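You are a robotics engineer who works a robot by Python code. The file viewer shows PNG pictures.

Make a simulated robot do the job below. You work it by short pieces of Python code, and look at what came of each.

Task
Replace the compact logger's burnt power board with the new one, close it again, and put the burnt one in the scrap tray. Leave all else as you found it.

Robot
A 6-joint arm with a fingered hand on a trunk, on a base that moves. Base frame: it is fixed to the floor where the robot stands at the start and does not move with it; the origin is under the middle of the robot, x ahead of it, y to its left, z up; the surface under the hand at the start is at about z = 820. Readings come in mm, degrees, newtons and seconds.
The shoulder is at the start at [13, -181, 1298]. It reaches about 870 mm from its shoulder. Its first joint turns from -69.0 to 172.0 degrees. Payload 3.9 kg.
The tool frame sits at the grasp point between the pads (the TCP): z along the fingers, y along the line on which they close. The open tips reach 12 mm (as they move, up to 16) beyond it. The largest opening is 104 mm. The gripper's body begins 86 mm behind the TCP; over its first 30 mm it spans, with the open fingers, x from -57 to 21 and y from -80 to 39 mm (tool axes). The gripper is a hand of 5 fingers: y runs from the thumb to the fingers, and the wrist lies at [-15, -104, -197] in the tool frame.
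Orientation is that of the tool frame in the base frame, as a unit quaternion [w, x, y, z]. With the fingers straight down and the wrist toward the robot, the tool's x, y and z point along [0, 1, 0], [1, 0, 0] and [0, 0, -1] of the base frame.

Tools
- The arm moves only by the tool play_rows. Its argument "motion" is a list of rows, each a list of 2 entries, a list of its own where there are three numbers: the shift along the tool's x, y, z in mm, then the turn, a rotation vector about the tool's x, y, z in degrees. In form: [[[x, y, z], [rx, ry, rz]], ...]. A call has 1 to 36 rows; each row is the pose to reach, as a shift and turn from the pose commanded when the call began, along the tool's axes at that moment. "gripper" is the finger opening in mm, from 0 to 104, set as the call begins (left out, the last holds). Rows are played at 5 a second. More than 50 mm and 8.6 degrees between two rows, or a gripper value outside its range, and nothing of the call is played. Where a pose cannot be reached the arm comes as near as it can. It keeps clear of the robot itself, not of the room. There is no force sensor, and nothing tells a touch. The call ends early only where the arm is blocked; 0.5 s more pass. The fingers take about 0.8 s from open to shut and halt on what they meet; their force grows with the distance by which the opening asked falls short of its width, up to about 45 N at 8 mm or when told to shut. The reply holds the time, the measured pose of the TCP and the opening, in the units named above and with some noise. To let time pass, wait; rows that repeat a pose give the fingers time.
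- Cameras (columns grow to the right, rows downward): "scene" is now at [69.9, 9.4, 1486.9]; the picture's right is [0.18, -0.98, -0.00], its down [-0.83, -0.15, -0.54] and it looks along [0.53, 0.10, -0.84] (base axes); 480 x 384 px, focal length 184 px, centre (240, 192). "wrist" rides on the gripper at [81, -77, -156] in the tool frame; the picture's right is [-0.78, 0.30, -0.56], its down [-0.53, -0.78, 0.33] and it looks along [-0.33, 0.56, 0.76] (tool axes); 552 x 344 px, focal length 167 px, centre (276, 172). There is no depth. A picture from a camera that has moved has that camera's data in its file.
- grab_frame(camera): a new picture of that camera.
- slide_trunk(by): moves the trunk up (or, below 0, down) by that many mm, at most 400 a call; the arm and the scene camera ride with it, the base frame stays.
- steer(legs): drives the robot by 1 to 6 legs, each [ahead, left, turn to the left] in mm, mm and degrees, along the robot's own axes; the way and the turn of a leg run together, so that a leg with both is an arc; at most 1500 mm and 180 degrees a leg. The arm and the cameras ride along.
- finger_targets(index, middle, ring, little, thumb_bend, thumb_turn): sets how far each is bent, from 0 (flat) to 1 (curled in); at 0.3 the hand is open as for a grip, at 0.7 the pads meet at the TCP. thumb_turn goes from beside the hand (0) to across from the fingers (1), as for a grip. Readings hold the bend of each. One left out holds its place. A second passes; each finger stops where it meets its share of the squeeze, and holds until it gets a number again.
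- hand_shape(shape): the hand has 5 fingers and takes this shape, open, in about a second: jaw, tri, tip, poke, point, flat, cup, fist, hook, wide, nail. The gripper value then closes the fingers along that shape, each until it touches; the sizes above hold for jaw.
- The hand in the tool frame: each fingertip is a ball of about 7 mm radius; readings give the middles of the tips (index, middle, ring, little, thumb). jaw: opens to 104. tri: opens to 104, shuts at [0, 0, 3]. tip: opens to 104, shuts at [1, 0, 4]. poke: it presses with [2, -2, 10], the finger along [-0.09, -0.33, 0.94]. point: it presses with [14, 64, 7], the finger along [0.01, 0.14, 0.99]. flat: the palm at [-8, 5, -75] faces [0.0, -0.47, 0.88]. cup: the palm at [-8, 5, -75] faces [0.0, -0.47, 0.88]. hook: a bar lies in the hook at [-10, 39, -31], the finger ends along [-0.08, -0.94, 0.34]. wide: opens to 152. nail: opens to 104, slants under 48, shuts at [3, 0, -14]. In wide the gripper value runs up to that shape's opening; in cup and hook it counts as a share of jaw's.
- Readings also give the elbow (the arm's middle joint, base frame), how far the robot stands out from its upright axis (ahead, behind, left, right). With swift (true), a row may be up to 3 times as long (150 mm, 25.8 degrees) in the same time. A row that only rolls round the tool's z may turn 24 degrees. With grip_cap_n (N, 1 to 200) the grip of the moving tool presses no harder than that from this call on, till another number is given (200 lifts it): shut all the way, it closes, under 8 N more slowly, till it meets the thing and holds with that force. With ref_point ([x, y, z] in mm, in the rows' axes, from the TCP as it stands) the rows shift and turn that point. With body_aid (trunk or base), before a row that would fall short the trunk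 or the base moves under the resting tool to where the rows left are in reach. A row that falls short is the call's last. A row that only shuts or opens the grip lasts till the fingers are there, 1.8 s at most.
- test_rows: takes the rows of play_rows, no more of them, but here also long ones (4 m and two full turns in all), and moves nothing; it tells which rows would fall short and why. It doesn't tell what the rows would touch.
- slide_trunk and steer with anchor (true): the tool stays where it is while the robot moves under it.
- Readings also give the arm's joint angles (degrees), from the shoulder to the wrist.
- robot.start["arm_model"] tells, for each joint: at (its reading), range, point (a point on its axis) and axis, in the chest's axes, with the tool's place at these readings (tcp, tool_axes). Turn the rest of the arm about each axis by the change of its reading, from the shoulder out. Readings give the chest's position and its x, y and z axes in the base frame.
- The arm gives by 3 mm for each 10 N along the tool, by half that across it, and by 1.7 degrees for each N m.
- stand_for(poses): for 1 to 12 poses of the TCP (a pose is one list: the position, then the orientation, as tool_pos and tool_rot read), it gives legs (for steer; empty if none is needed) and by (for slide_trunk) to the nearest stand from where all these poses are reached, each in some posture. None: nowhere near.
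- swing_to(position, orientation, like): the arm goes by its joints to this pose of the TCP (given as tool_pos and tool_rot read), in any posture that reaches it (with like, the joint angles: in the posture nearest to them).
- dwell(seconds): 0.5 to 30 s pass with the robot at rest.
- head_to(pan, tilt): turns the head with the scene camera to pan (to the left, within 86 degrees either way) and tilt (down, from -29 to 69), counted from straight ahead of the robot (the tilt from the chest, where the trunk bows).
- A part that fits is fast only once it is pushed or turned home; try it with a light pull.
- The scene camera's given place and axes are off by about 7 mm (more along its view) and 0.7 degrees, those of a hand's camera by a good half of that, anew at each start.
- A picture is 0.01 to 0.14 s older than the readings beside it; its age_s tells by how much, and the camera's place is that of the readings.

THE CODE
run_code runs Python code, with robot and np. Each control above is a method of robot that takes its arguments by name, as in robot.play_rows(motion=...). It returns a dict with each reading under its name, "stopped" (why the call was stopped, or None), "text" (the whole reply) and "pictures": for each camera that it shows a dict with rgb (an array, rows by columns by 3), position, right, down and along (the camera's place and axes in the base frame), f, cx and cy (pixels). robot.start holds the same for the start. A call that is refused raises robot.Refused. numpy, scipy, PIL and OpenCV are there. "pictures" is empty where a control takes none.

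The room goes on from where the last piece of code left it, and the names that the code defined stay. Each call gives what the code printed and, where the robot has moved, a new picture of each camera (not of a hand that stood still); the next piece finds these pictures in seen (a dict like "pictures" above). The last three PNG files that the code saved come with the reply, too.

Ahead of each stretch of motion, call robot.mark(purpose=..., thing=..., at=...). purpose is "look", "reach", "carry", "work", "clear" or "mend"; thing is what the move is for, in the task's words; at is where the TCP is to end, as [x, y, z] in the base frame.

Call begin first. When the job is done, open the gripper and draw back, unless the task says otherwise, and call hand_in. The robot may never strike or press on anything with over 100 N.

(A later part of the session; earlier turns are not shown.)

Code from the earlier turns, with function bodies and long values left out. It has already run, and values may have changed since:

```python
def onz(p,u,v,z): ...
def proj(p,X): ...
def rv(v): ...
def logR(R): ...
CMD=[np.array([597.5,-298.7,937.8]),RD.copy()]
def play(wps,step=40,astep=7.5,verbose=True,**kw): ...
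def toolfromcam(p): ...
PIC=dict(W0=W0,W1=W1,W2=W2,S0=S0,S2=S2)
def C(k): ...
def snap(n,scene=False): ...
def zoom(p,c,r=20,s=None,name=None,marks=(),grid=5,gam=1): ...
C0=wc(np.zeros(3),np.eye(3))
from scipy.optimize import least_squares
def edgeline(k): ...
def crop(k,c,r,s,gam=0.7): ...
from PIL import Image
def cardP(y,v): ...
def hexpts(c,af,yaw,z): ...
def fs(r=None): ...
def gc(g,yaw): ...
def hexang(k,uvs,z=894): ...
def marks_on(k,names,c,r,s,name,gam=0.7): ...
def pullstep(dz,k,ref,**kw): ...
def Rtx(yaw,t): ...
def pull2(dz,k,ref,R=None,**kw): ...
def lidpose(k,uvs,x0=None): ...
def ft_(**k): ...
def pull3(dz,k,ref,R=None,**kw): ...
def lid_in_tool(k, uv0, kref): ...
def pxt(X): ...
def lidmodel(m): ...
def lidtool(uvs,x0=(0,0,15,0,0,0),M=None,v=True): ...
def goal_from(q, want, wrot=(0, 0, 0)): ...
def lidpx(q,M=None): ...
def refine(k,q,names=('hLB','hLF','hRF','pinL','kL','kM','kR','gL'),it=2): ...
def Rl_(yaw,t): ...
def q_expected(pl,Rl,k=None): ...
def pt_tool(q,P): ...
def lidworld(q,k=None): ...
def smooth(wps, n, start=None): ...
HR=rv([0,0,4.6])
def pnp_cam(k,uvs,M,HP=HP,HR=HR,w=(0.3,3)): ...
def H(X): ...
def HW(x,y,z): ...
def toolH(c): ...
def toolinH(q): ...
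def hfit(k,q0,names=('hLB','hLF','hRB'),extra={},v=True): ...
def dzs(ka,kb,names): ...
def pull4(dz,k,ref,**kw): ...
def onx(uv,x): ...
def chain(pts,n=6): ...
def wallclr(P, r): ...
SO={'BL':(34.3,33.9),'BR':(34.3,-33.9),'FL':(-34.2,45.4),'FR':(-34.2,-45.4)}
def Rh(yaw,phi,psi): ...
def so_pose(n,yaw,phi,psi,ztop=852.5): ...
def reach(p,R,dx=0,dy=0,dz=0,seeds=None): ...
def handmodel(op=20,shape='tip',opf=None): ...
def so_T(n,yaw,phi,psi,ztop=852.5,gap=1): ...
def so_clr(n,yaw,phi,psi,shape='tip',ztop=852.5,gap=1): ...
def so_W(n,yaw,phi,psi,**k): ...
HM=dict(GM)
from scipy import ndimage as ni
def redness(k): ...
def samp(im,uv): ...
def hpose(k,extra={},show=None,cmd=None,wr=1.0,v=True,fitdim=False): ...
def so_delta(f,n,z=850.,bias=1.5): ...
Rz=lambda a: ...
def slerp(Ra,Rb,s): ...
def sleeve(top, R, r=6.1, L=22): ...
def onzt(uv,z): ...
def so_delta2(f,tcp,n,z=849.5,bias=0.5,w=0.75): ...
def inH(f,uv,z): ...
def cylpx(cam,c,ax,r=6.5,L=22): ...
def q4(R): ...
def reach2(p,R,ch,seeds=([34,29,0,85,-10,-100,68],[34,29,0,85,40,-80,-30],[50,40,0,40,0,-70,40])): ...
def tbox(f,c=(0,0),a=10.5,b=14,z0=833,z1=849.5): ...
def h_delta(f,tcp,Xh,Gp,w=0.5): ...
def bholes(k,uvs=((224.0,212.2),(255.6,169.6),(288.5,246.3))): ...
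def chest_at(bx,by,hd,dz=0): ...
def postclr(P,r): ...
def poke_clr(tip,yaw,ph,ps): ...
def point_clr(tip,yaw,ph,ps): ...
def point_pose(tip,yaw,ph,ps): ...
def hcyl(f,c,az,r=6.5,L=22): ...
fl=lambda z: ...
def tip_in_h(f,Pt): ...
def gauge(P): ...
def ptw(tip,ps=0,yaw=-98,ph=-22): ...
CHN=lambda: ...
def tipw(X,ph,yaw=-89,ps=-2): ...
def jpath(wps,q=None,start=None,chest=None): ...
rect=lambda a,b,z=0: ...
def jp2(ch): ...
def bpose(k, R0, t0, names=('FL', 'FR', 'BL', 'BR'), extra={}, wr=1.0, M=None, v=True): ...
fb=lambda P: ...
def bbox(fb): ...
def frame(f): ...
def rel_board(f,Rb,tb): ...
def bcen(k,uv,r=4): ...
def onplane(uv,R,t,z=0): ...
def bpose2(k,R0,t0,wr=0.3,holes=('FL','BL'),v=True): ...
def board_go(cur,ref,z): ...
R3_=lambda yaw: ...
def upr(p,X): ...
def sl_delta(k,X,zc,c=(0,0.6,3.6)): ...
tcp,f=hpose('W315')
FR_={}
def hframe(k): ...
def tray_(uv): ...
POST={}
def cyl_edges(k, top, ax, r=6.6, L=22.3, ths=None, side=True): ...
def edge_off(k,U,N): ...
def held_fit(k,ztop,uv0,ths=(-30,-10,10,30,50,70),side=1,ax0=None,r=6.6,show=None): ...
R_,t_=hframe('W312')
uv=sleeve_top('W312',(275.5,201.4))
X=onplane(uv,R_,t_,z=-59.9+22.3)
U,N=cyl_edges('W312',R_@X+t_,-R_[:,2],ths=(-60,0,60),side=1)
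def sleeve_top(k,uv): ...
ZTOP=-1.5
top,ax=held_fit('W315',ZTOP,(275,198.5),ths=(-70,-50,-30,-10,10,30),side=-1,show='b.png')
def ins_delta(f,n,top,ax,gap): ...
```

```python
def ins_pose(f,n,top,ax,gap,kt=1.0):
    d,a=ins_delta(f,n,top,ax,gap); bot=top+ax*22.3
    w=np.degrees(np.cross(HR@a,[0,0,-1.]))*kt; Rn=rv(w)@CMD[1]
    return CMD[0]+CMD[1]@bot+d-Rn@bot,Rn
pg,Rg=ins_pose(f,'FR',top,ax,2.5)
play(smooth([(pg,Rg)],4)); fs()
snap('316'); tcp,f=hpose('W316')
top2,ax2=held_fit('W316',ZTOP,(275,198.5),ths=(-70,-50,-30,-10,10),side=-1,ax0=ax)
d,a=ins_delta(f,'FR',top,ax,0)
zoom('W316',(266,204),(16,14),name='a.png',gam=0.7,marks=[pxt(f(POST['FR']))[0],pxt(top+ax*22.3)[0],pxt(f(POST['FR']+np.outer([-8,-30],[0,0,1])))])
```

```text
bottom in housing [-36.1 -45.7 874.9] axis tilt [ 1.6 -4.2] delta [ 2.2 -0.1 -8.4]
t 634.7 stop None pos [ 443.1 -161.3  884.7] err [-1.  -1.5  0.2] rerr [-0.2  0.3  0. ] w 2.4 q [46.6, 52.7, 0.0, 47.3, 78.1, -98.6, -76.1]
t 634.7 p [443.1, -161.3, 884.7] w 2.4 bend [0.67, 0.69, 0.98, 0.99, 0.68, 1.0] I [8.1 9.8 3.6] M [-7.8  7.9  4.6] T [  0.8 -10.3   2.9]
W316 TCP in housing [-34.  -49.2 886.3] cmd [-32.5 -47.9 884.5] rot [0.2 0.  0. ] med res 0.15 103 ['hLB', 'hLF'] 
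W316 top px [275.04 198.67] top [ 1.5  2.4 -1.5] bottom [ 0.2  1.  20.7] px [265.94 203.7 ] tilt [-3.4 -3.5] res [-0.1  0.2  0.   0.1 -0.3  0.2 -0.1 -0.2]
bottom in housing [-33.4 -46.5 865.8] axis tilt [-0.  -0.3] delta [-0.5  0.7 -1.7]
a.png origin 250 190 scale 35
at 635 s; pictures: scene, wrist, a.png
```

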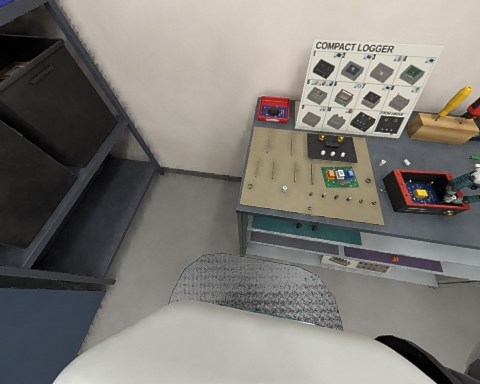

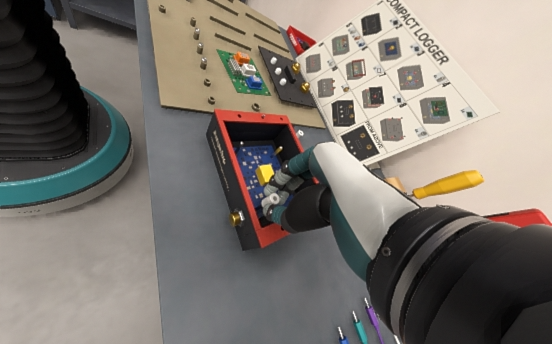

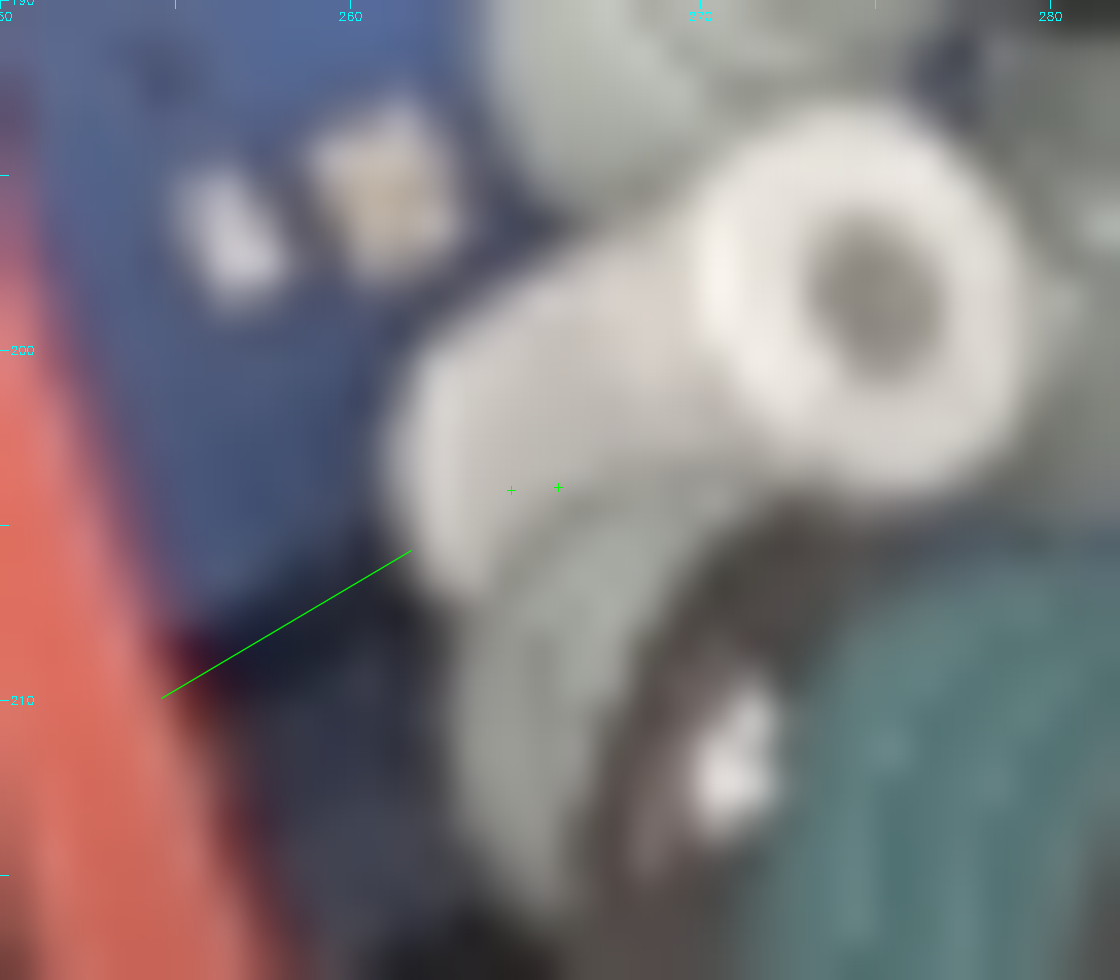

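```python
d,a=ins_delta(f,'FR',top2,ax2,0)
p0=CMD[0]+[d[0],d[1],0]
robot.mark(purpose='work',thing='standoff',at=[float(v) for v in p0+[0,0,-15]])
play([(p0+[0,0,z],CMD[1]) for z in (-0.5,-2,-3.5,-5.5,-7.5)]); fs()
snap('317'); tcp,f=hpose('W317')
top3,ax3=held_fit('W317',ZTOP,(275,198.5),ths=(-70,-50,-30,-10,10),side=-1,ax0=ax)
d,a=ins_delta(f,'FR',top3,ax3,0)
zoom('W317',(266,204),(16,14),name='a.png',gam=0.7,marks=[pxt(f(POST['FR']))[0],pxt(top+ax*22.3)[0],pxt(f(POST['FR']+np.outer([-12,-30],[0,0,1])))])
```

```text
bottom in housing [-33.3 -46.3 865.7] axis tilt [0.3 0.9] delta [-0.6  0.4 -1.7]
t 636.6 stop None pos [ 442.6 -159.5  877.1] err [-0.9 -0.1  0.1] rerr [-0.2  0.2  0. ] w 5.1 q [45.4, 52.6, 0.0, 47.6, 78.6, -97.7, -76.4]
t 636.6 p [442.6, -159.5, 877.1] w 5.1 bend [0.67, 0.69, 0.98, 0.99, 0.67, 1.0] I [8.1 9.8 3.6] M [-8.1  8.5  3.7] T [ -0.2 -11.3   3.2]
W317 TCP in housing [-34.9 -47.9 878.6] cmd [-33.1 -47.5 877. ] rot [ 0.1 -0.  -0. ] med res 0.16 98 ['hLB', 'hLF'] 
W317 top px [275.13 198.27] top [ 1.5  2.9 -1.5] bottom [-1.5  1.5 20.5] px [267.16 203.98] tilt [-7.8 -3.7] res [-0.1  0.1  0.1 -0.  -0.   0.  -0.  -0. ]
bottom in housing [-32.7 -45.8 858.2] axis tilt [ 3.3 -2.2] delta [-1.2 -0.1  5.9]
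a.png origin 250 190 scale 35
at 637 s; pictures: scene, wrist, a.png
```

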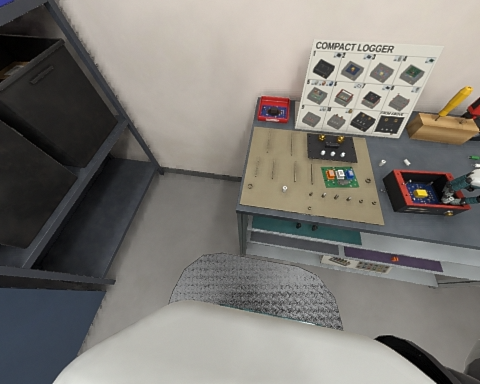

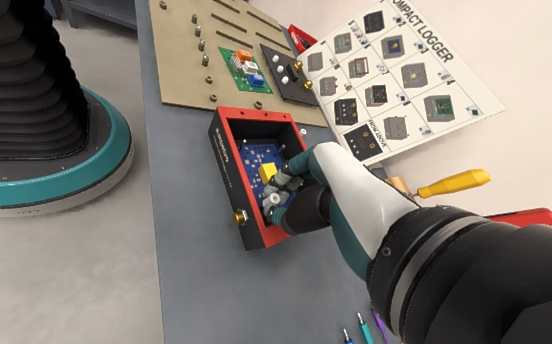

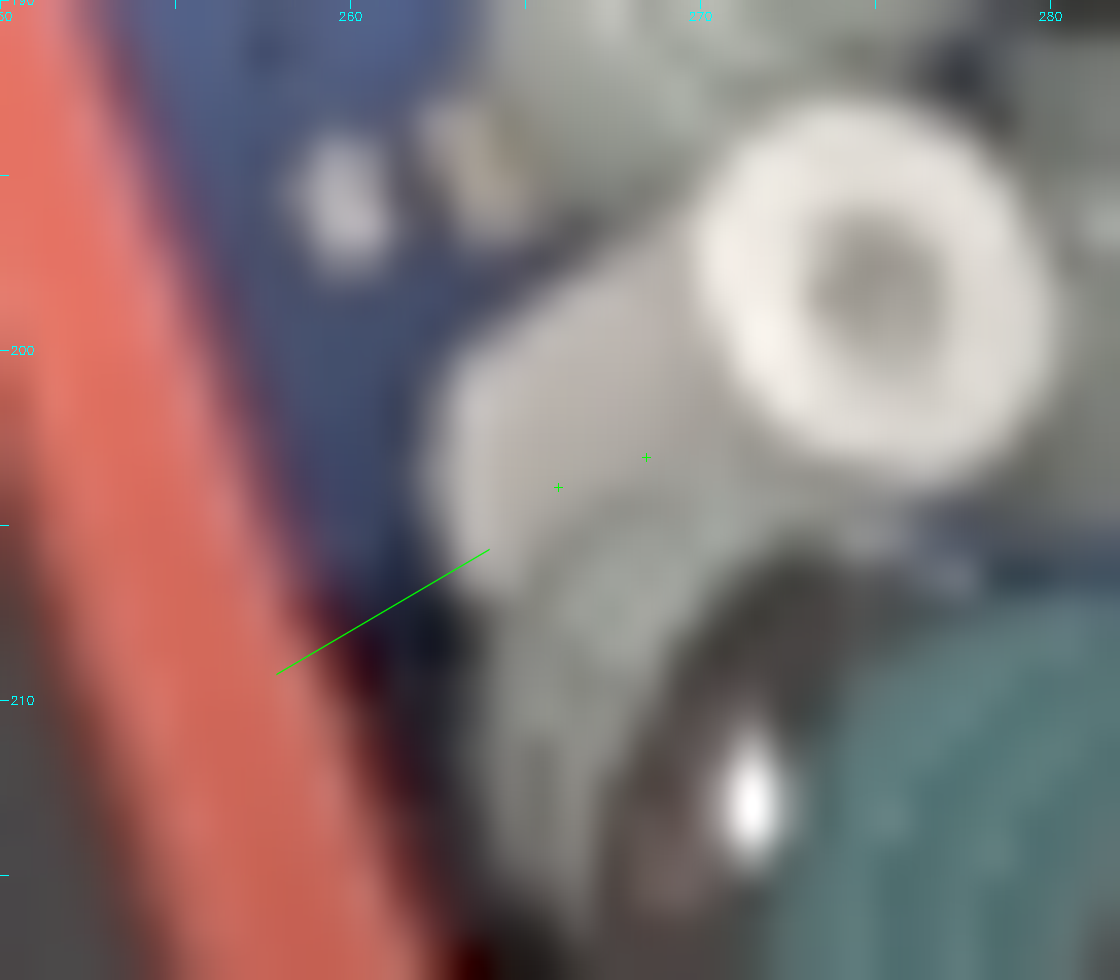

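```python
p0=CMD[0]+CMD[1]@np.array([-1.3,0.3,0])
play([(p0+[0,0,z],CMD[1]) for z in (-1,-3.5,-6,-8)]); fs()
snap('318'); tcp,f=hpose('W318')
top3,ax3=held_fit('W318',ZTOP,(275,198.5),ths=(-70,-50,-30,-10,10),side=-1,ax0=ax)
d,a=ins_delta(f,'FR',top3,ax3,0)
zoom('W318',(268,204),(20,18),name='a.png',gam=0.7,marks=[pxt(f(POST['FR']))[0]])
```

```text
t 637.7 stop None pos [ 443.8 -159.5  869.9] err [-0.9  0.5  1. ] rerr [-0.1  0.2  0. ] w 5.1 q [47.1, 51.6, 0.0, 44.4, 76.8, -97.6, -78.5]
t 637.7 p [443.8, -159.5, 869.9] w 5.1 bend [0.67, 0.69, 0.98, 0.99, 0.67, 1.0] I [8.1 9.8 3.6] M [-8.1  8.5  3.7] T [  0.2 -10.8   1.8]
W318 TCP in housing [-34.2 -49.2 871.7] cmd [-32.  -48.2 868.9] rot [ 0.1 -0.  -0. ] med res 0.2 97 ['hLB', 'hLF'] 
W318 top px [275.3  198.29] top [ 1.3  3.  -1.5] bottom [-0.6  1.8 20.7] px [266.62 203.4 ] tilt [-4.9 -2.9] res [ 0.1 -0.2  0.   0.1 -0.1  0.5 -0.  -0.1]
bottom in housing [-32.4 -46.1 851.2] axis tilt [1.7 0.4] delta [-1.5  0.3 12.9]
a.png origin 248 186 scale 27
at 638 s; pictures: scene, wrist, a.png
```

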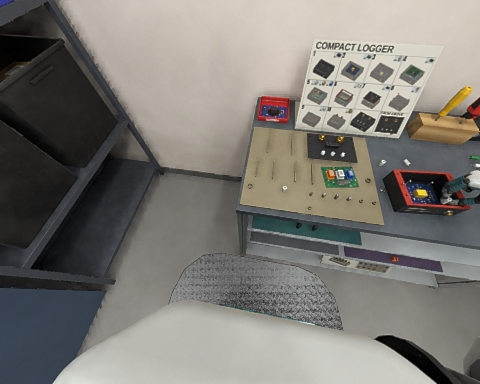

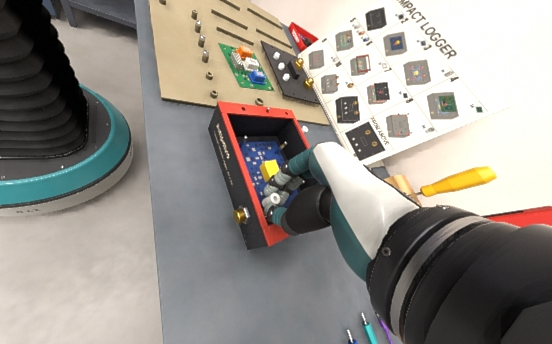

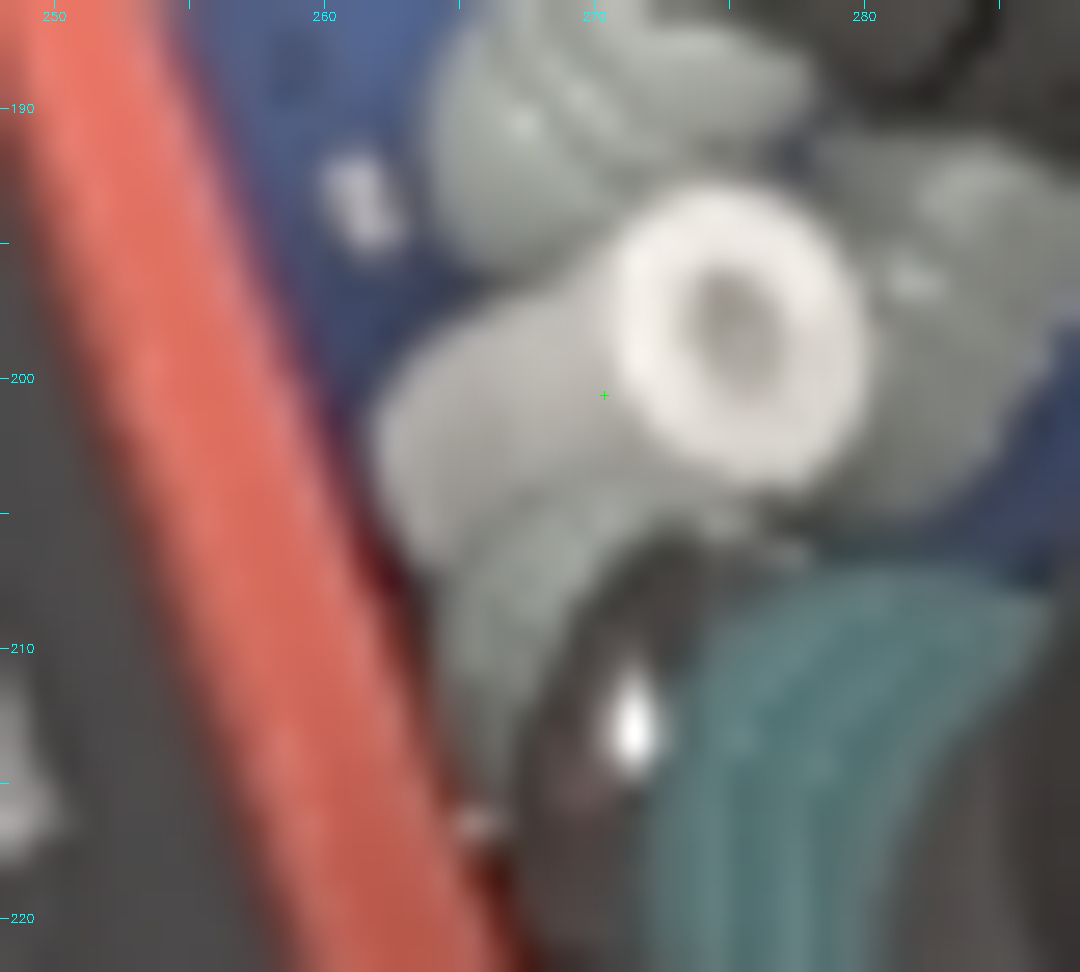

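```python
robot.mark(purpose='clear',thing='standoff',at=[float(v) for v in CMD[0]+[0,0,35]])
play([(CMD[0]+CMD[1]@np.array([0,1.5,0]),CMD[1])],gripper=17); fs()
p0=CMD[0].copy(); play([(p0+[0,0,z],CMD[1]) for z in (8,22,34)]); fs()
snap('319'); tcp,f=hpose('W319')
def seated_marks(f,n):
    th=np.linspace(0,2*np.pi,30); c=np.c_[6.6*np.cos(th),6.6*np.sin(th),0*th]
    return [pxt(f(c+np.r_[POST[n][:2],z-879])) for z in (832.5,854.8)]+[pxt(f(POST[n]))[0]]
zoom('W319',pxt(f(POST['FR']))[0],(22,18),name='a.png',gam=0.7,marks=seated_marks(f,'FR'))
```

```text
t 638.3 stop None pos [ 444.8 -157.4  869.8] err [-0.8  1.4  0.8] rerr [-0.2  0.2  0. ] w 9.1 q [47.0, 51.5, 0.0, 44.8, 76.7, -97.5, -78.2]
t 638.3 p [444.8, -157.4, 869.8] w 9.1 bend [0.65, 0.66, 0.98, 0.99, 0.66, 1.0] I [ 9.3 12.6  3.9] M [-8.3 11.5  3.8] T [  0.2 -12.8   2.7]
t 639.6 stop None pos [ 444.3 -159.5  902.6] err [-1.3 -0.7 -0.4] rerr [-0.2  0.3  0. ] w 18.0 q [46.5, 53.8, 0.0, 50.2, 79.4, -99.8, -73.3]
t 639.6 p [444.3, -159.5, 902.6] w 18.0 bend [0.63, 0.63, 0.96, 0.97, 0.63, 1.0] I [ 8.8 16.   3.9] M [-7.6 15.6  3.9] T [  0.1 -16.5   2.9]
W319 TCP in housing [-33.6 -48.7 904.1] cmd [-31.  -47.1 903. ] rot [ 0.1 -0.   0.1] med res 0.13 103 ['hLB', 'hLF'] 
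a.png origin 236 190 scale 27
at 640 s; pictures: scene, wrist, a.png
```

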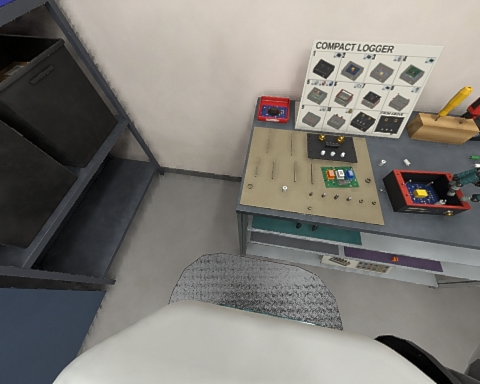

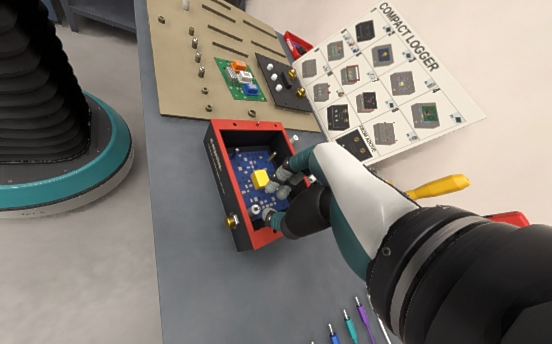

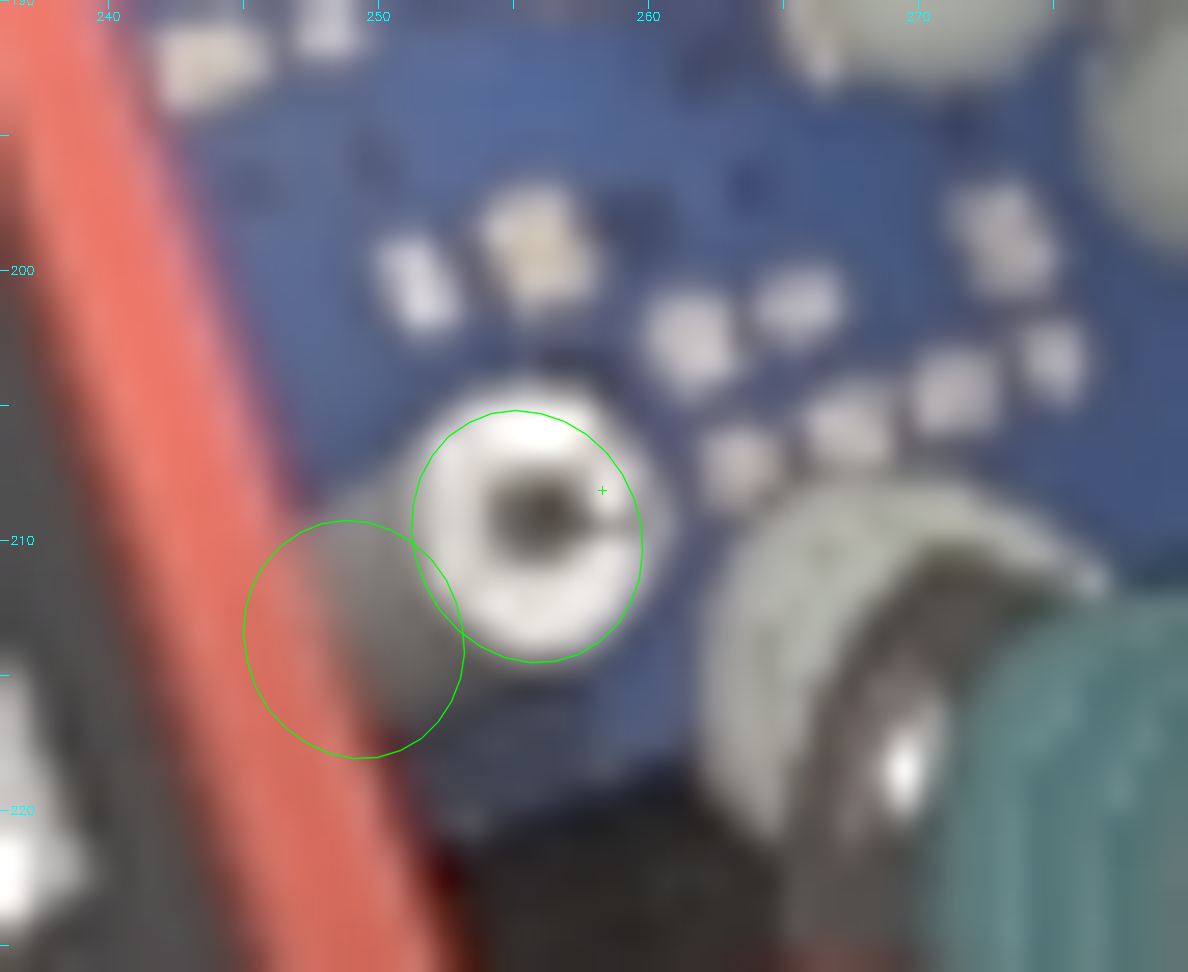

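```python
S1=np.array([596,-20.,842.]); tg=S1+[0,0,-2.4]
robot.mark(purpose='reach',thing='standoff',at=[float(v) for v in tg])
p0,R0=CMD[0].copy(),CMD[1].copy(); R1=R3_(-45)
wps=[(p0+[15,12,8],slerp(R0,R1,.1)),(np.array([560,-50,910.]),slerp(R0,R1,.8)),(tg+[-3,-2,48],R1),(tg+[0,0,24],R1)]
o=jpath(wps+[(tg,R1)]); print(max(x[0] for x in o),min(x[2] for x in o),o[-1])
play(smooth(wps,19),astep=8.4,gripper=28); fs()
snap('320'); p=C('W320'); uv=sleeve_top('W320',proj(p,S1)); X=onz(p,*uv,842); print(uv,X)
zoom('W320',(268,203),(30,30),name='a.png',marks=upr(p,X))
```

```text
0.0 (33, 'logger', 13) (np.float64(0.0), [39, 14, 69, -13, -74, 40], (33, 'logger', 13))
t 644.5 stop None pos [595.  -18.7 862.3] err [-1.   1.3 -1.3] rerr [0.1 0.2 0. ] w 27.9 q [39.5, 14.6, 0.0, 72.6, -12.4, -78.2, 38.5]
t 644.5 p [595.0, -18.7, 862.3] w 27.9 bend [0.59, 0.59, 0.95, 0.96, 0.59, 1.0] I [ 9.8 20.4  4.3] M [-7.9 21.5  4.3] T [  0.1 -21.4   2.6]
[264.44 204.67] [595.45 -19.62 842.  ]
a.png origin 238 173 scale 16
at 645 s; pictures: scene, wrist, a.png
```

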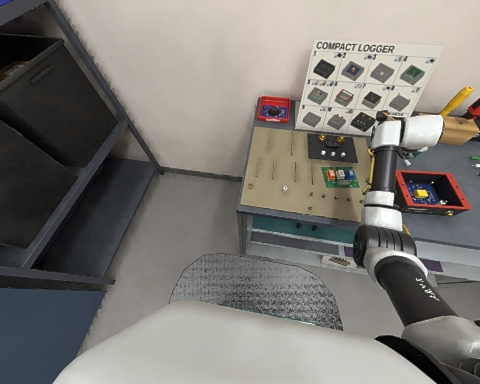

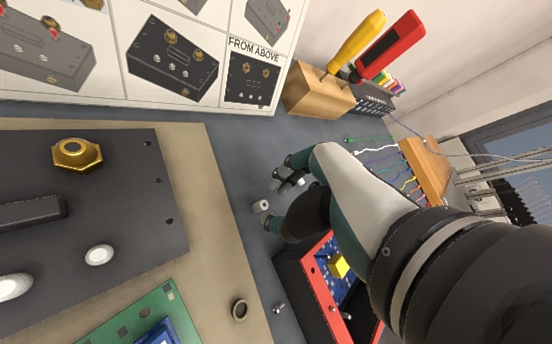

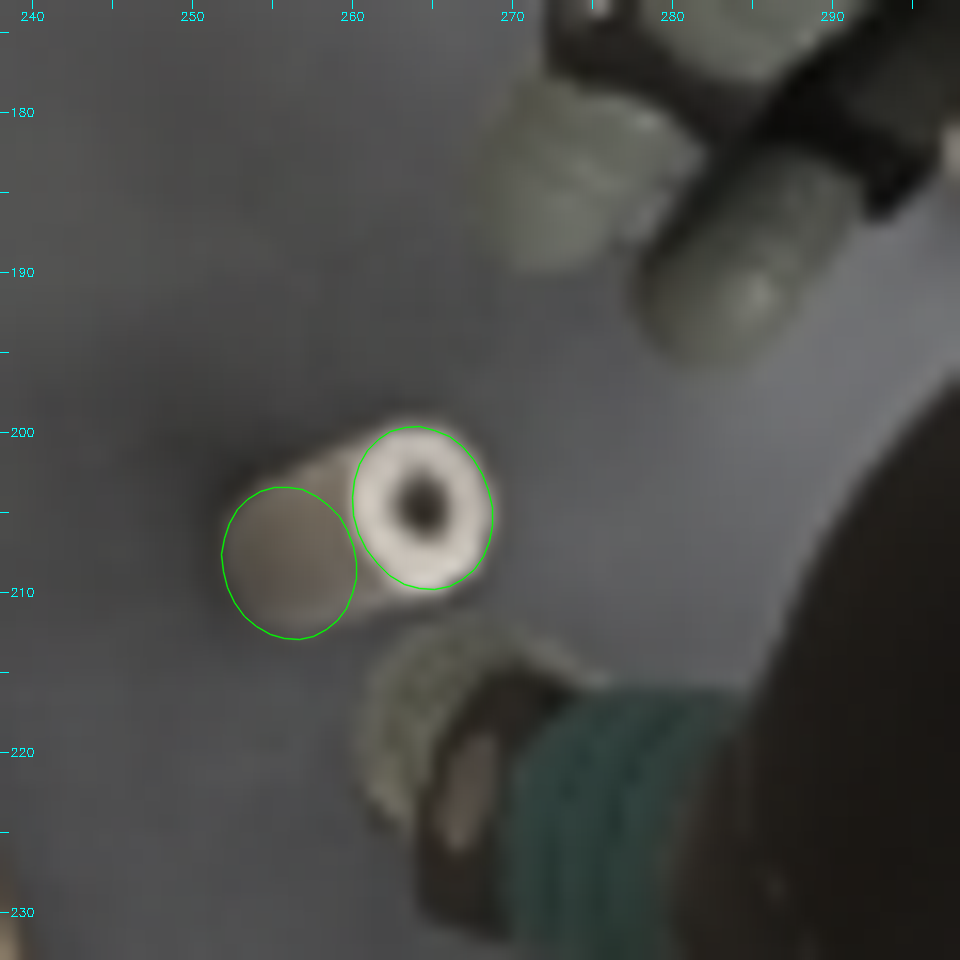

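```python
def sl_pick(k,X,zs,n):
    d=sl_delta(k,X,zs+16.,c=(1.0,1.5,3.6)); tgt=CMD[0]+d; print(d)
    play(smooth([(tgt+[0,0,12],CMD[1]),(tgt,CMD[1])],5)); fs()
    snap(n+'a'); p=C('W'+n+'a'); uv=sleeve_top('W'+n+'a',proj(p,X)); X2=onz(p,*uv,zs+22); e=sl_delta('W'+n+'a',X2,zs+16.,c=(1.0,1.5,3.6)); print(uv,X2,e)
    pt,Rt=toolfromcam(PIC['W'+n+'a']); zt=(Rt.T@(X2-pt))[2]
    a=zoom('W'+n+'a',(272,203),(20,20),s=11,gam=0.7)
    play([(CMD[0]+np.r_[e[:2]*0.7,0],CMD[1])],gripper=0,grip_cap_n=3); fs()
    snap(n+'b'); b=zoom('W'+n+'b',(272,203),(20,20),s=11,gam=0.7)
    p0=CMD[0].copy(); robot.mark(purpose='carry',thing='standoff',at=[float(v) for v in NEXT]); play([(p0+[0,0,z],CMD[1]) for z in (2,6,11)]); fs()
    snap(n+'c'); c=zoom('W'+n+'c',(272,203),(20,20),s=11,gam=0.7)
    Image.fromarray(np.hstack([a,b,c])).save('a.png'); print('top z in tool',zt); return zt
NEXT=HW(*SO['BR'],868)
zt=sl_pick('W320',X,820,'321')
p=C('W312'); pt,Rt=toolfromcam(PIC['W312']); print('first one:',Rt.T@(onz(p,275.58,201.42,842)-pt))
```

```text
[ -0.98   1.7  -23.4 ]
t 646.0 stop None pos [593.  -19.2 838.7] err [-2.  -0.9 -1.5] rerr [0.1 0.2 0. ] w 27.9 q [38.0, 14.1, 0.0, 70.6, -13.0, -75.0, 39.8]
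t 646.0 p [593.0, -19.2, 838.7] w 27.9 bend [0.59, 0.59, 0.95, 0.96, 0.59, 1.0] I [ 9.8 20.4  4.3] M [-7.9 21.5  4.3] T [  0.1 -21.4   2.6]
[274.76 199.52] [595.16 -18.34 842.  ] [-0.01  0.76 -0.76]
t 647.6 stop None pos [593.  -19.3 839. ] err [-2.  -1.5 -1.2] rerr [0.1 0.2 0. ] w 5.9 q [38.0, 14.2, 0.0, 70.6, -13.0, -75.0, 39.8]
t 647.6 p [593.0, -19.3, 839.0] w 5.9 bend [0.69, 0.7, 0.97, 0.98, 0.65, 1.0] I [9.2 6.3 3.6] M [-9.2  7.5  3. ] T [  0.  -13.3   1.1]
t 648.6 stop None pos [594.4 -19.  851.2] err [-0.6 -1.2 -0. ] rerr [0.1 0.2 0. ] w 3.1 q [38.6, 14.3, 0.0, 71.8, -12.8, -76.6, 39.2]
t 648.6 p [594.4, -19.0, 851.2] w 3.1 bend [0.69, 0.7, 0.98, 0.99, 0.66, 1.0] I [9.2 6.3 3.6] M [-8.2  7.6  3.8] T [  0.1 -13.1   3.5]
top z in tool -1.6587096091899192
first one: [ 0.44 -1.11 -3.08]
at 649 s; pictures: scene, wrist, a.png
```

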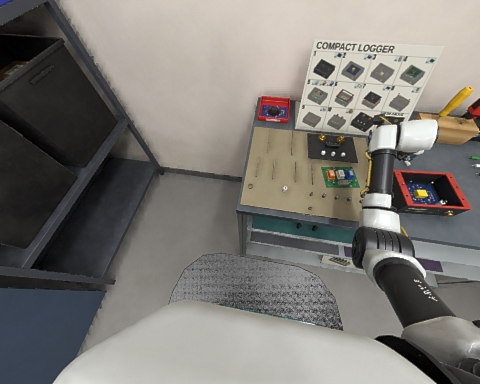

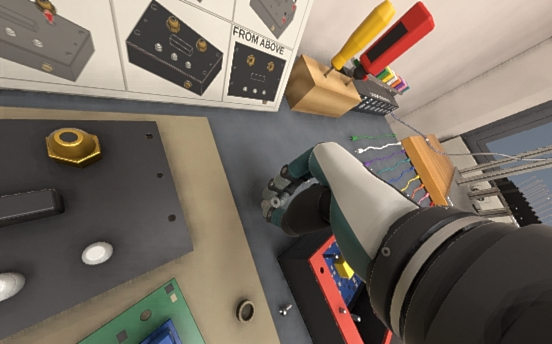

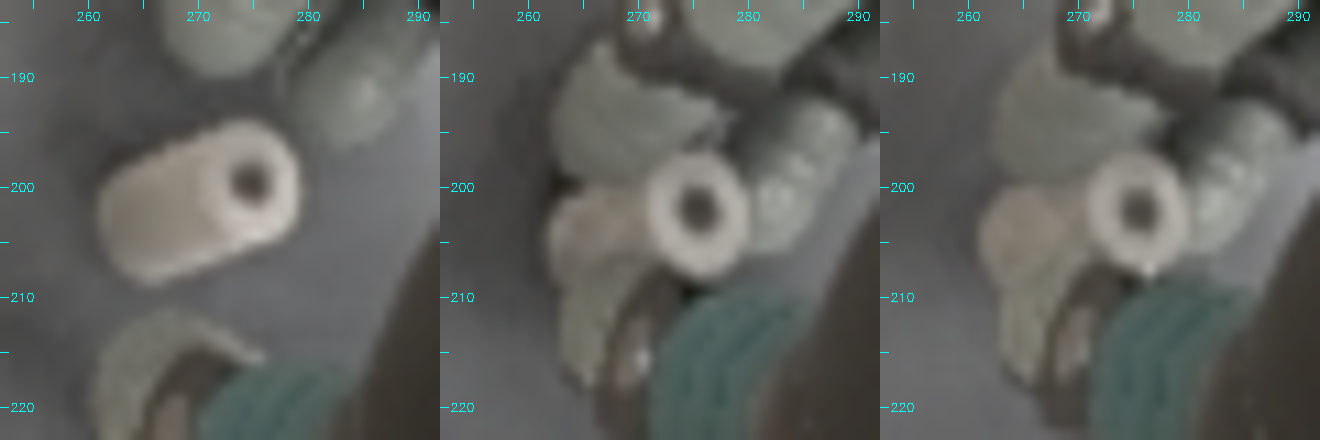

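```python
def sl_carry(n,yaw,k,zh=890,nrows=14):
    R1=R3_(yaw); p0,R0=CMD[0].copy(),CMD[1].copy(); pf=HW(*POST[n][:2],0); pf[2]=0
    u=pf-p0; u[2]=0; u/=np.linalg.norm(u); mid=(pf+p0)/2
    wps=[(np.r_[p0[:2],888],R0),(np.r_[(p0+u*12)[:2],912],slerp(R0,R1,.1)),(np.r_[mid[:2],914],slerp(R0,R1,.55)),(pf-u*10+[0,0,910],slerp(R0,R1,.96)),(pf+[0,0,zh],R1)]
    o=jpath(wps+[(pf+[0,0,865],R1)]); print(max(x[0] for x in o),min(x[2] for x in o),o[-1])
    if max(x[0] for x in o)>1: return
    play(smooth(wps,nrows),astep=8.4); fs(); snap(k); return hpose('W'+k)
tcp,f=sl_carry('BR',-78,'322')
ZTOP=-2.5
top,ax=held_fit('W322',ZTOP,(275.4,202),ths=(-80,-65,-50,-35,-20),side=False,show='b.png')
d,a=ins_delta(f,'BR',top,ax,0)
```

```text
0.0 (53, 'logger', 13) (np.float64(0.0), [36, 27, 71, -13, -89, 64], (53, 'logger', 13))
t 651.9 stop None pos [ 510.3 -140.   889.5] err [ 0.9 -0.  -0.5] rerr [ 0.2  0.  -0.2] w 3.0 q [37.5, 27.2, 0.0, 73.5, -13.1, -92.9, 62.7]
t 651.9 p [510.3, -140.0, 889.5] w 3.0 bend [0.7, 0.7, 0.98, 0.99, 0.66, 1.0] I [9.2 6.3 3.6] M [-8.2  7.6  3.8] T [ -1.2 -12.9   3.5]
W322 TCP in housing [ 35.  -34.1 891.5] cmd [ 34.2 -33.4 890. ] rot [-0.2 -0.2  0.2] med res 0.14 105 ['hLB', 'hRB'] 
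W322 top px [275.7  202.55] top [-0.5 -2.  -2.5] bottom [ 0.2 -1.6 19.8] px [265.6  205.36] tilt [1.8 1. ] res [ 0.  -0.1  0.1 -0.  -0. ]
b.png origin 253 188 scale 35
bottom in housing [ 35.  -33.3 871.7] axis tilt [ 2.1 -3.1] delta [-0.9 -0.2 -7.5]
at 652 s; pictures: scene, wrist, b.png
```

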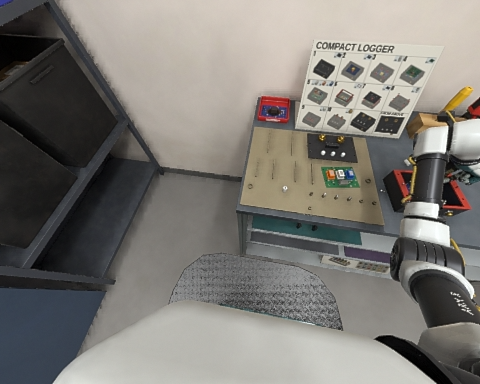

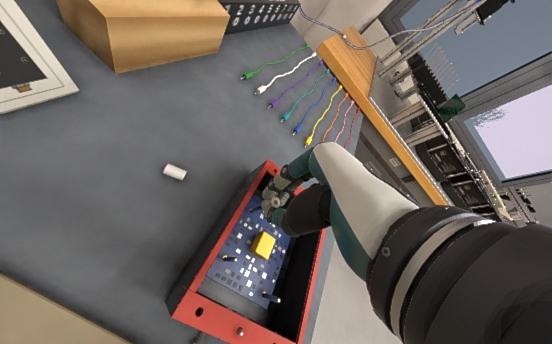

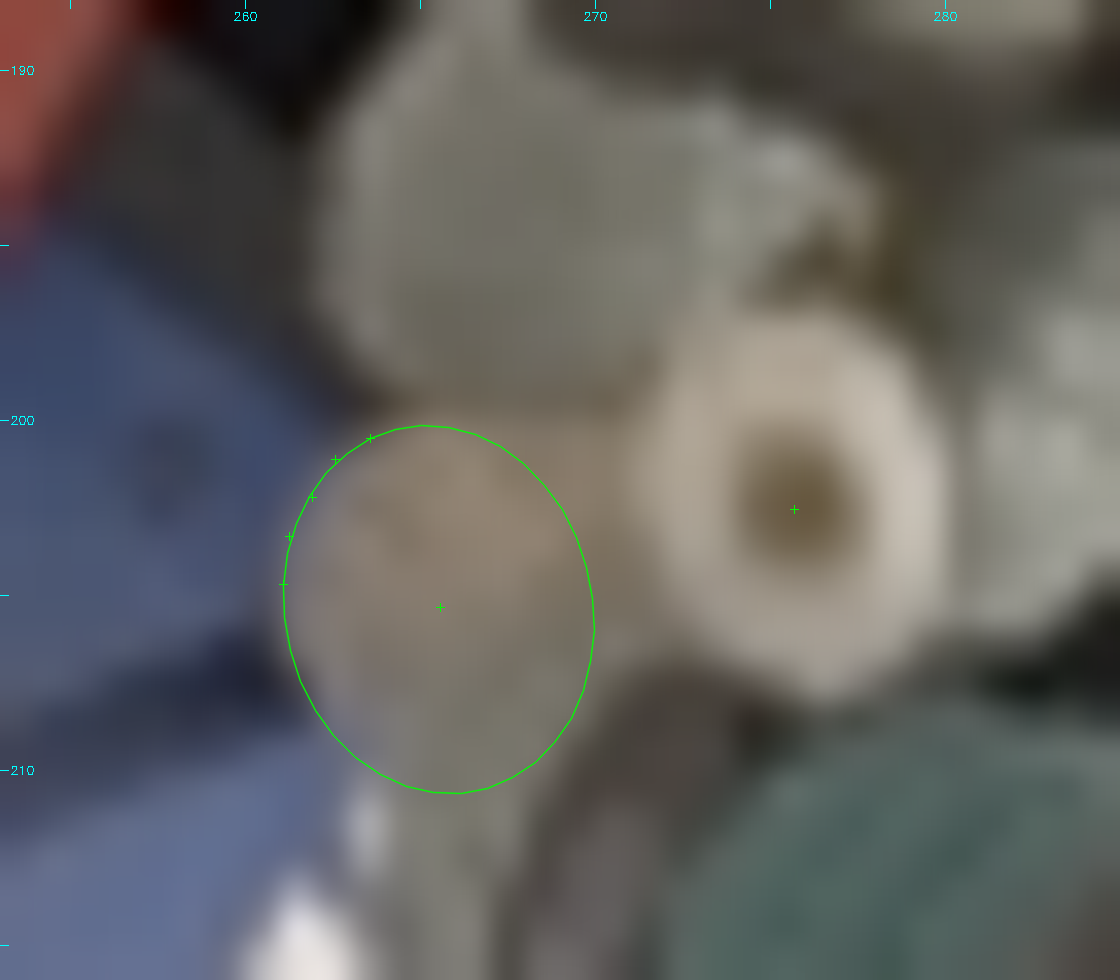

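```python
import inspect
pg,Rg=ins_pose(f,'BR',top,ax,2.5,kt=0.6); print(pg,np.round(logR(CMD[1].T@Rg),1))
robot.mark(purpose='carry',thing='standoff',at=[float(pg[0]),float(pg[1]),869.])
play(smooth([(pg,Rg)],3)); fs(); snap('323'); tcp,f=hpose('W323')
top,ax=held_fit('W323',ZTOP,pxt(top)[0],ax0=ax,show='a.png'); ins_delta(f,'BR',top,ax,0)
print(pxt(f(POST['BR'])))
```

```text
bottom in housing [ 35.  -33.3 871.7] axis tilt [ 2.1 -3.1] delta [-0.9 -0.2 -5. ]
[ 509.07 -140.8   884.97] [ 2. -1. -0.]
t 652.8 stop None pos [ 508.  -140.7  884.7] err [-1.1  0.1 -0.3] rerr [ 0.   0.2 -0.3] w 3.0 q [38.6, 27.2, 0.0, 71.6, -12.1, -93.5, 61.8]
t 652.8 p [508.0, -140.7, 884.7] w 3.0 bend [0.7, 0.7, 0.98, 0.99, 0.66, 1.0] I [9.2 6.3 3.6] M [-8.2  7.6  3.8] T [ -1.2 -12.9   3.5]
W323 TCP in housing [ 33.9 -34.7 887.4] cmd [ 33.7 -34.2 885. ] rot [-0.  -0.1  0.5] med res 0.15 105 ['hLB', 'hRB'] 
W323 top px [275.69 202.44] top [-0.4 -1.9 -2.5] bottom [ 0.3 -1.3 19.8] px [265.64 205.1 ] tilt [1.8 1.6] res [ 0.1 -0.1  0.2 -0.2  1.8  0.7 -0.6]
a.png origin 253 188 scale 35
bottom in housing [ 33.7 -33.6 867.6] axis tilt [ 1. -2.] delta [ 0.5  0.2 -3.4]
[[263.63 205.55]]
at 653 s; pictures: scene, wrist, a.png
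```

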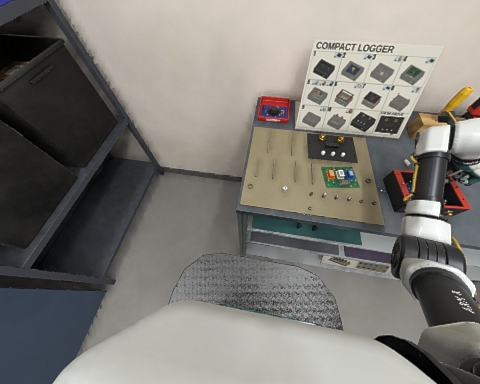

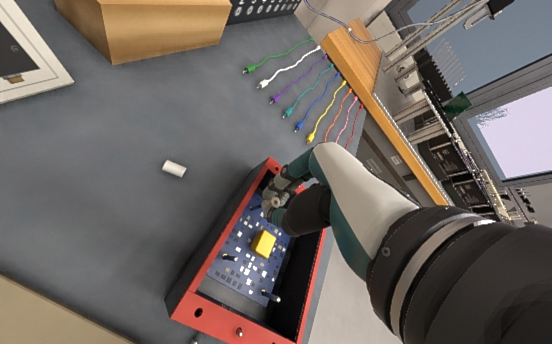

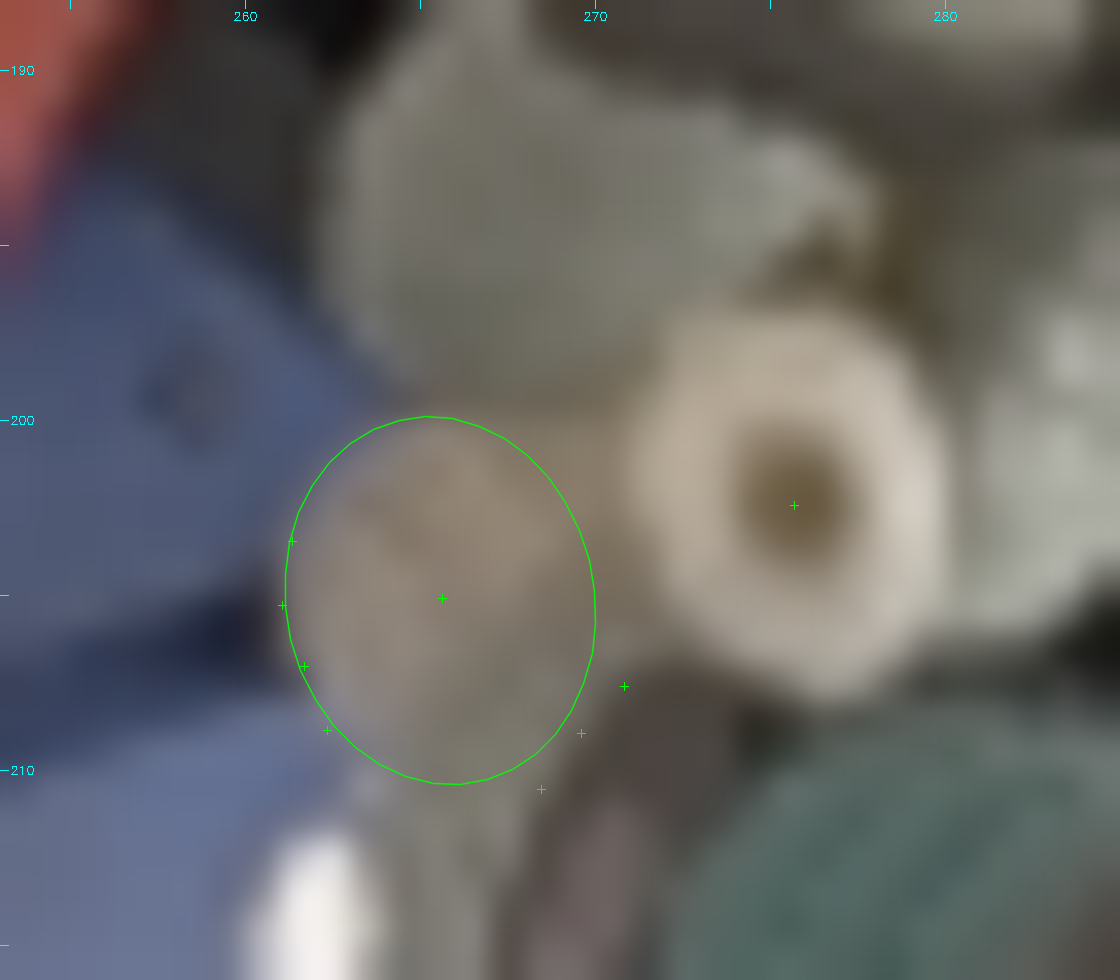

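```python
d,a=ins_delta(f,'BR',top,ax,0); p0=CMD[0]+np.r_[d[:2]*0.8,0]
play([(p0+[0,0,-z],CMD[1]) for z in (1,3,5.5,8)]); fs(); snap('324'); tcp,f=hpose('W324')
top,ax=held_fit('W324',ZTOP,pxt(top)[0],ax0=ax,show='a.png'); ins_delta(f,'BR',top,ax,0)
```

```text
bottom in housing [ 33.7 -33.6 867.6] axis tilt [ 1. -2.] delta [ 0.5  0.2 -3.4]
t 654.2 stop None pos [ 509.4 -140.9  876.8] err [-0.1 -0.3 -0.2] rerr [ 0.   0.2 -0.3] w 3.0 q [38.3, 27.0, 0.0, 70.6, -12.2, -92.3, 62.2]
t 654.2 p [509.4, -140.9, 876.8] w 3.0 bend [0.7, 0.7, 0.98, 0.99, 0.66, 1.0] I [8.5 4.4 4.2] M [-8.2  7.6  3.8] T [ -1.2 -12.9   3.5]
W324 TCP in housing [ 35.2 -35.1 878.8] cmd [ 34.1 -34.1 877. ] rot [-0.1 -0.3  0.4] med res 0.13 103 ['hLB'] 
W324 top px [277.73 202.2 ] top [-2.9 -0.2 -2.5] bottom [ 1.7  1.1 19.3] px [265.58 202.84] tilt [11.8  3.5] res [0.]
a.png origin 253 188 scale 35
bottom in housing [ 36.6 -36.3 859.5] axis tilt [10.9 -2.6] delta [-2.4  2.8  4.7]
at 654 s; pictures: scene, wrist, a.png
```

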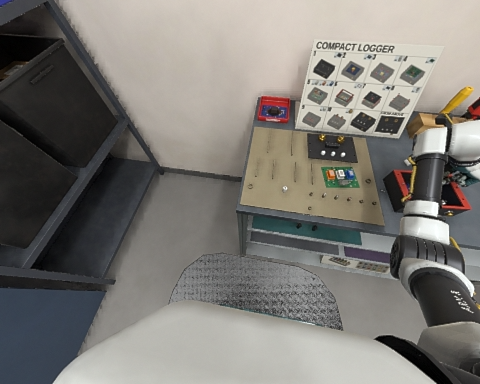

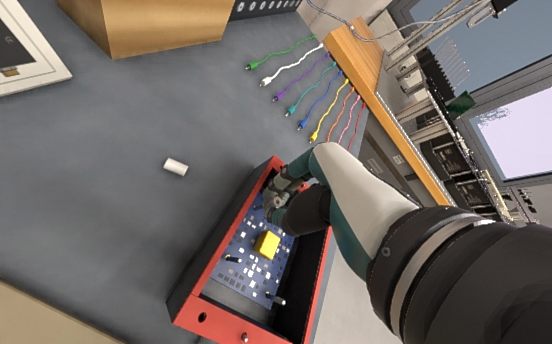

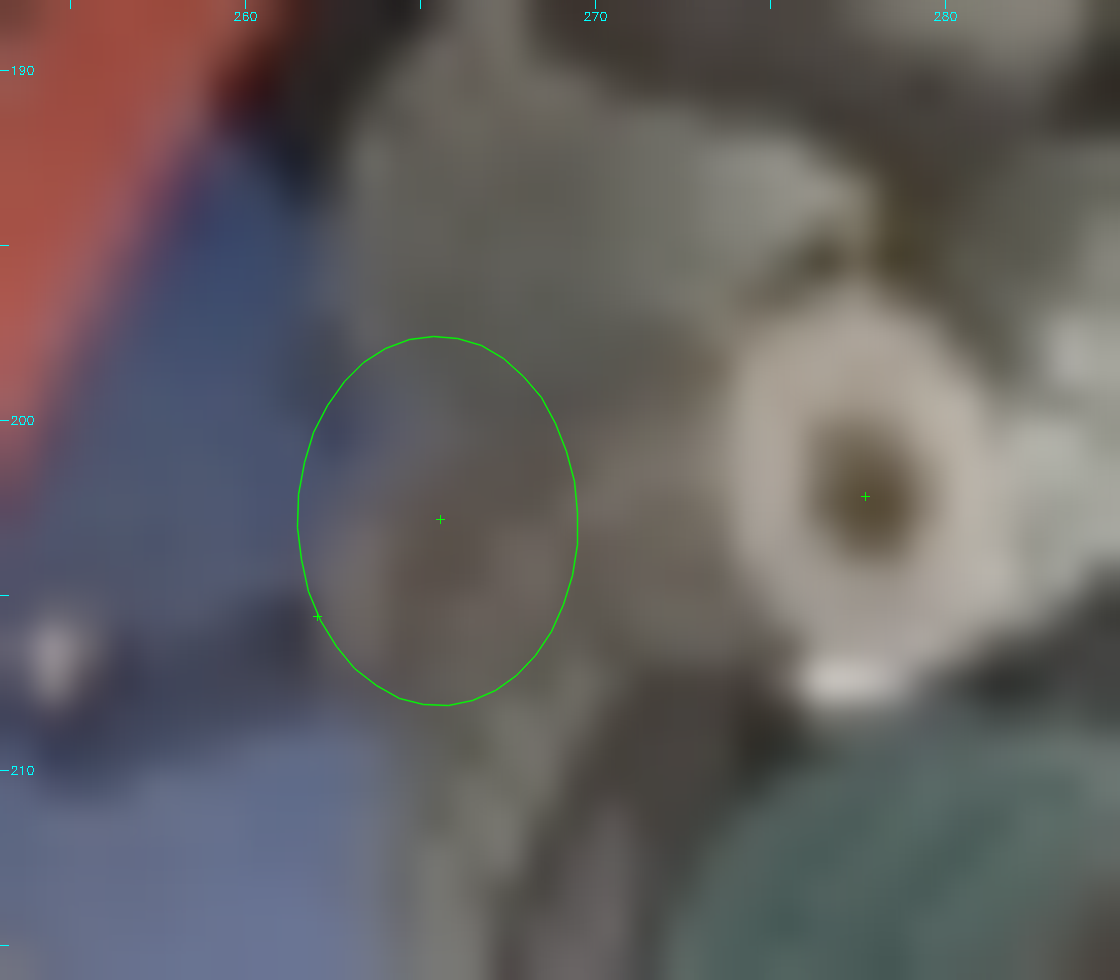

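```python
a=zoom('W323',(267,203),(20,16),s=14,gam=0.6); b=zoom('W324',(267,203),(20,16),s=14,gam=0.6)
Image.fromarray(np.hstack([a,b])).save('a.png')
for z in (-2.5,-4,-5.5,-7,-8.5): print(z,onzt(np.array([277.73,202.2]),z).round(1))
for z in (833,845,864): print(pxt(f(np.r_[POST['BR'][:2],z-879])))
```

```text
-2.5 [-2.9 -0.2 -2.5]
-4 [-2.1 -1.  -4. ]
-5.5 [-1.3 -1.8 -5.5]
-7 [-0.5 -2.5 -7. ]
-8.5 [ 0.3 -3.3 -8.5]
[[255.88 209.04]]
[[260.27 207.63]]
[[267.99 205.15]]
at 654 s; pictures: a.png
```

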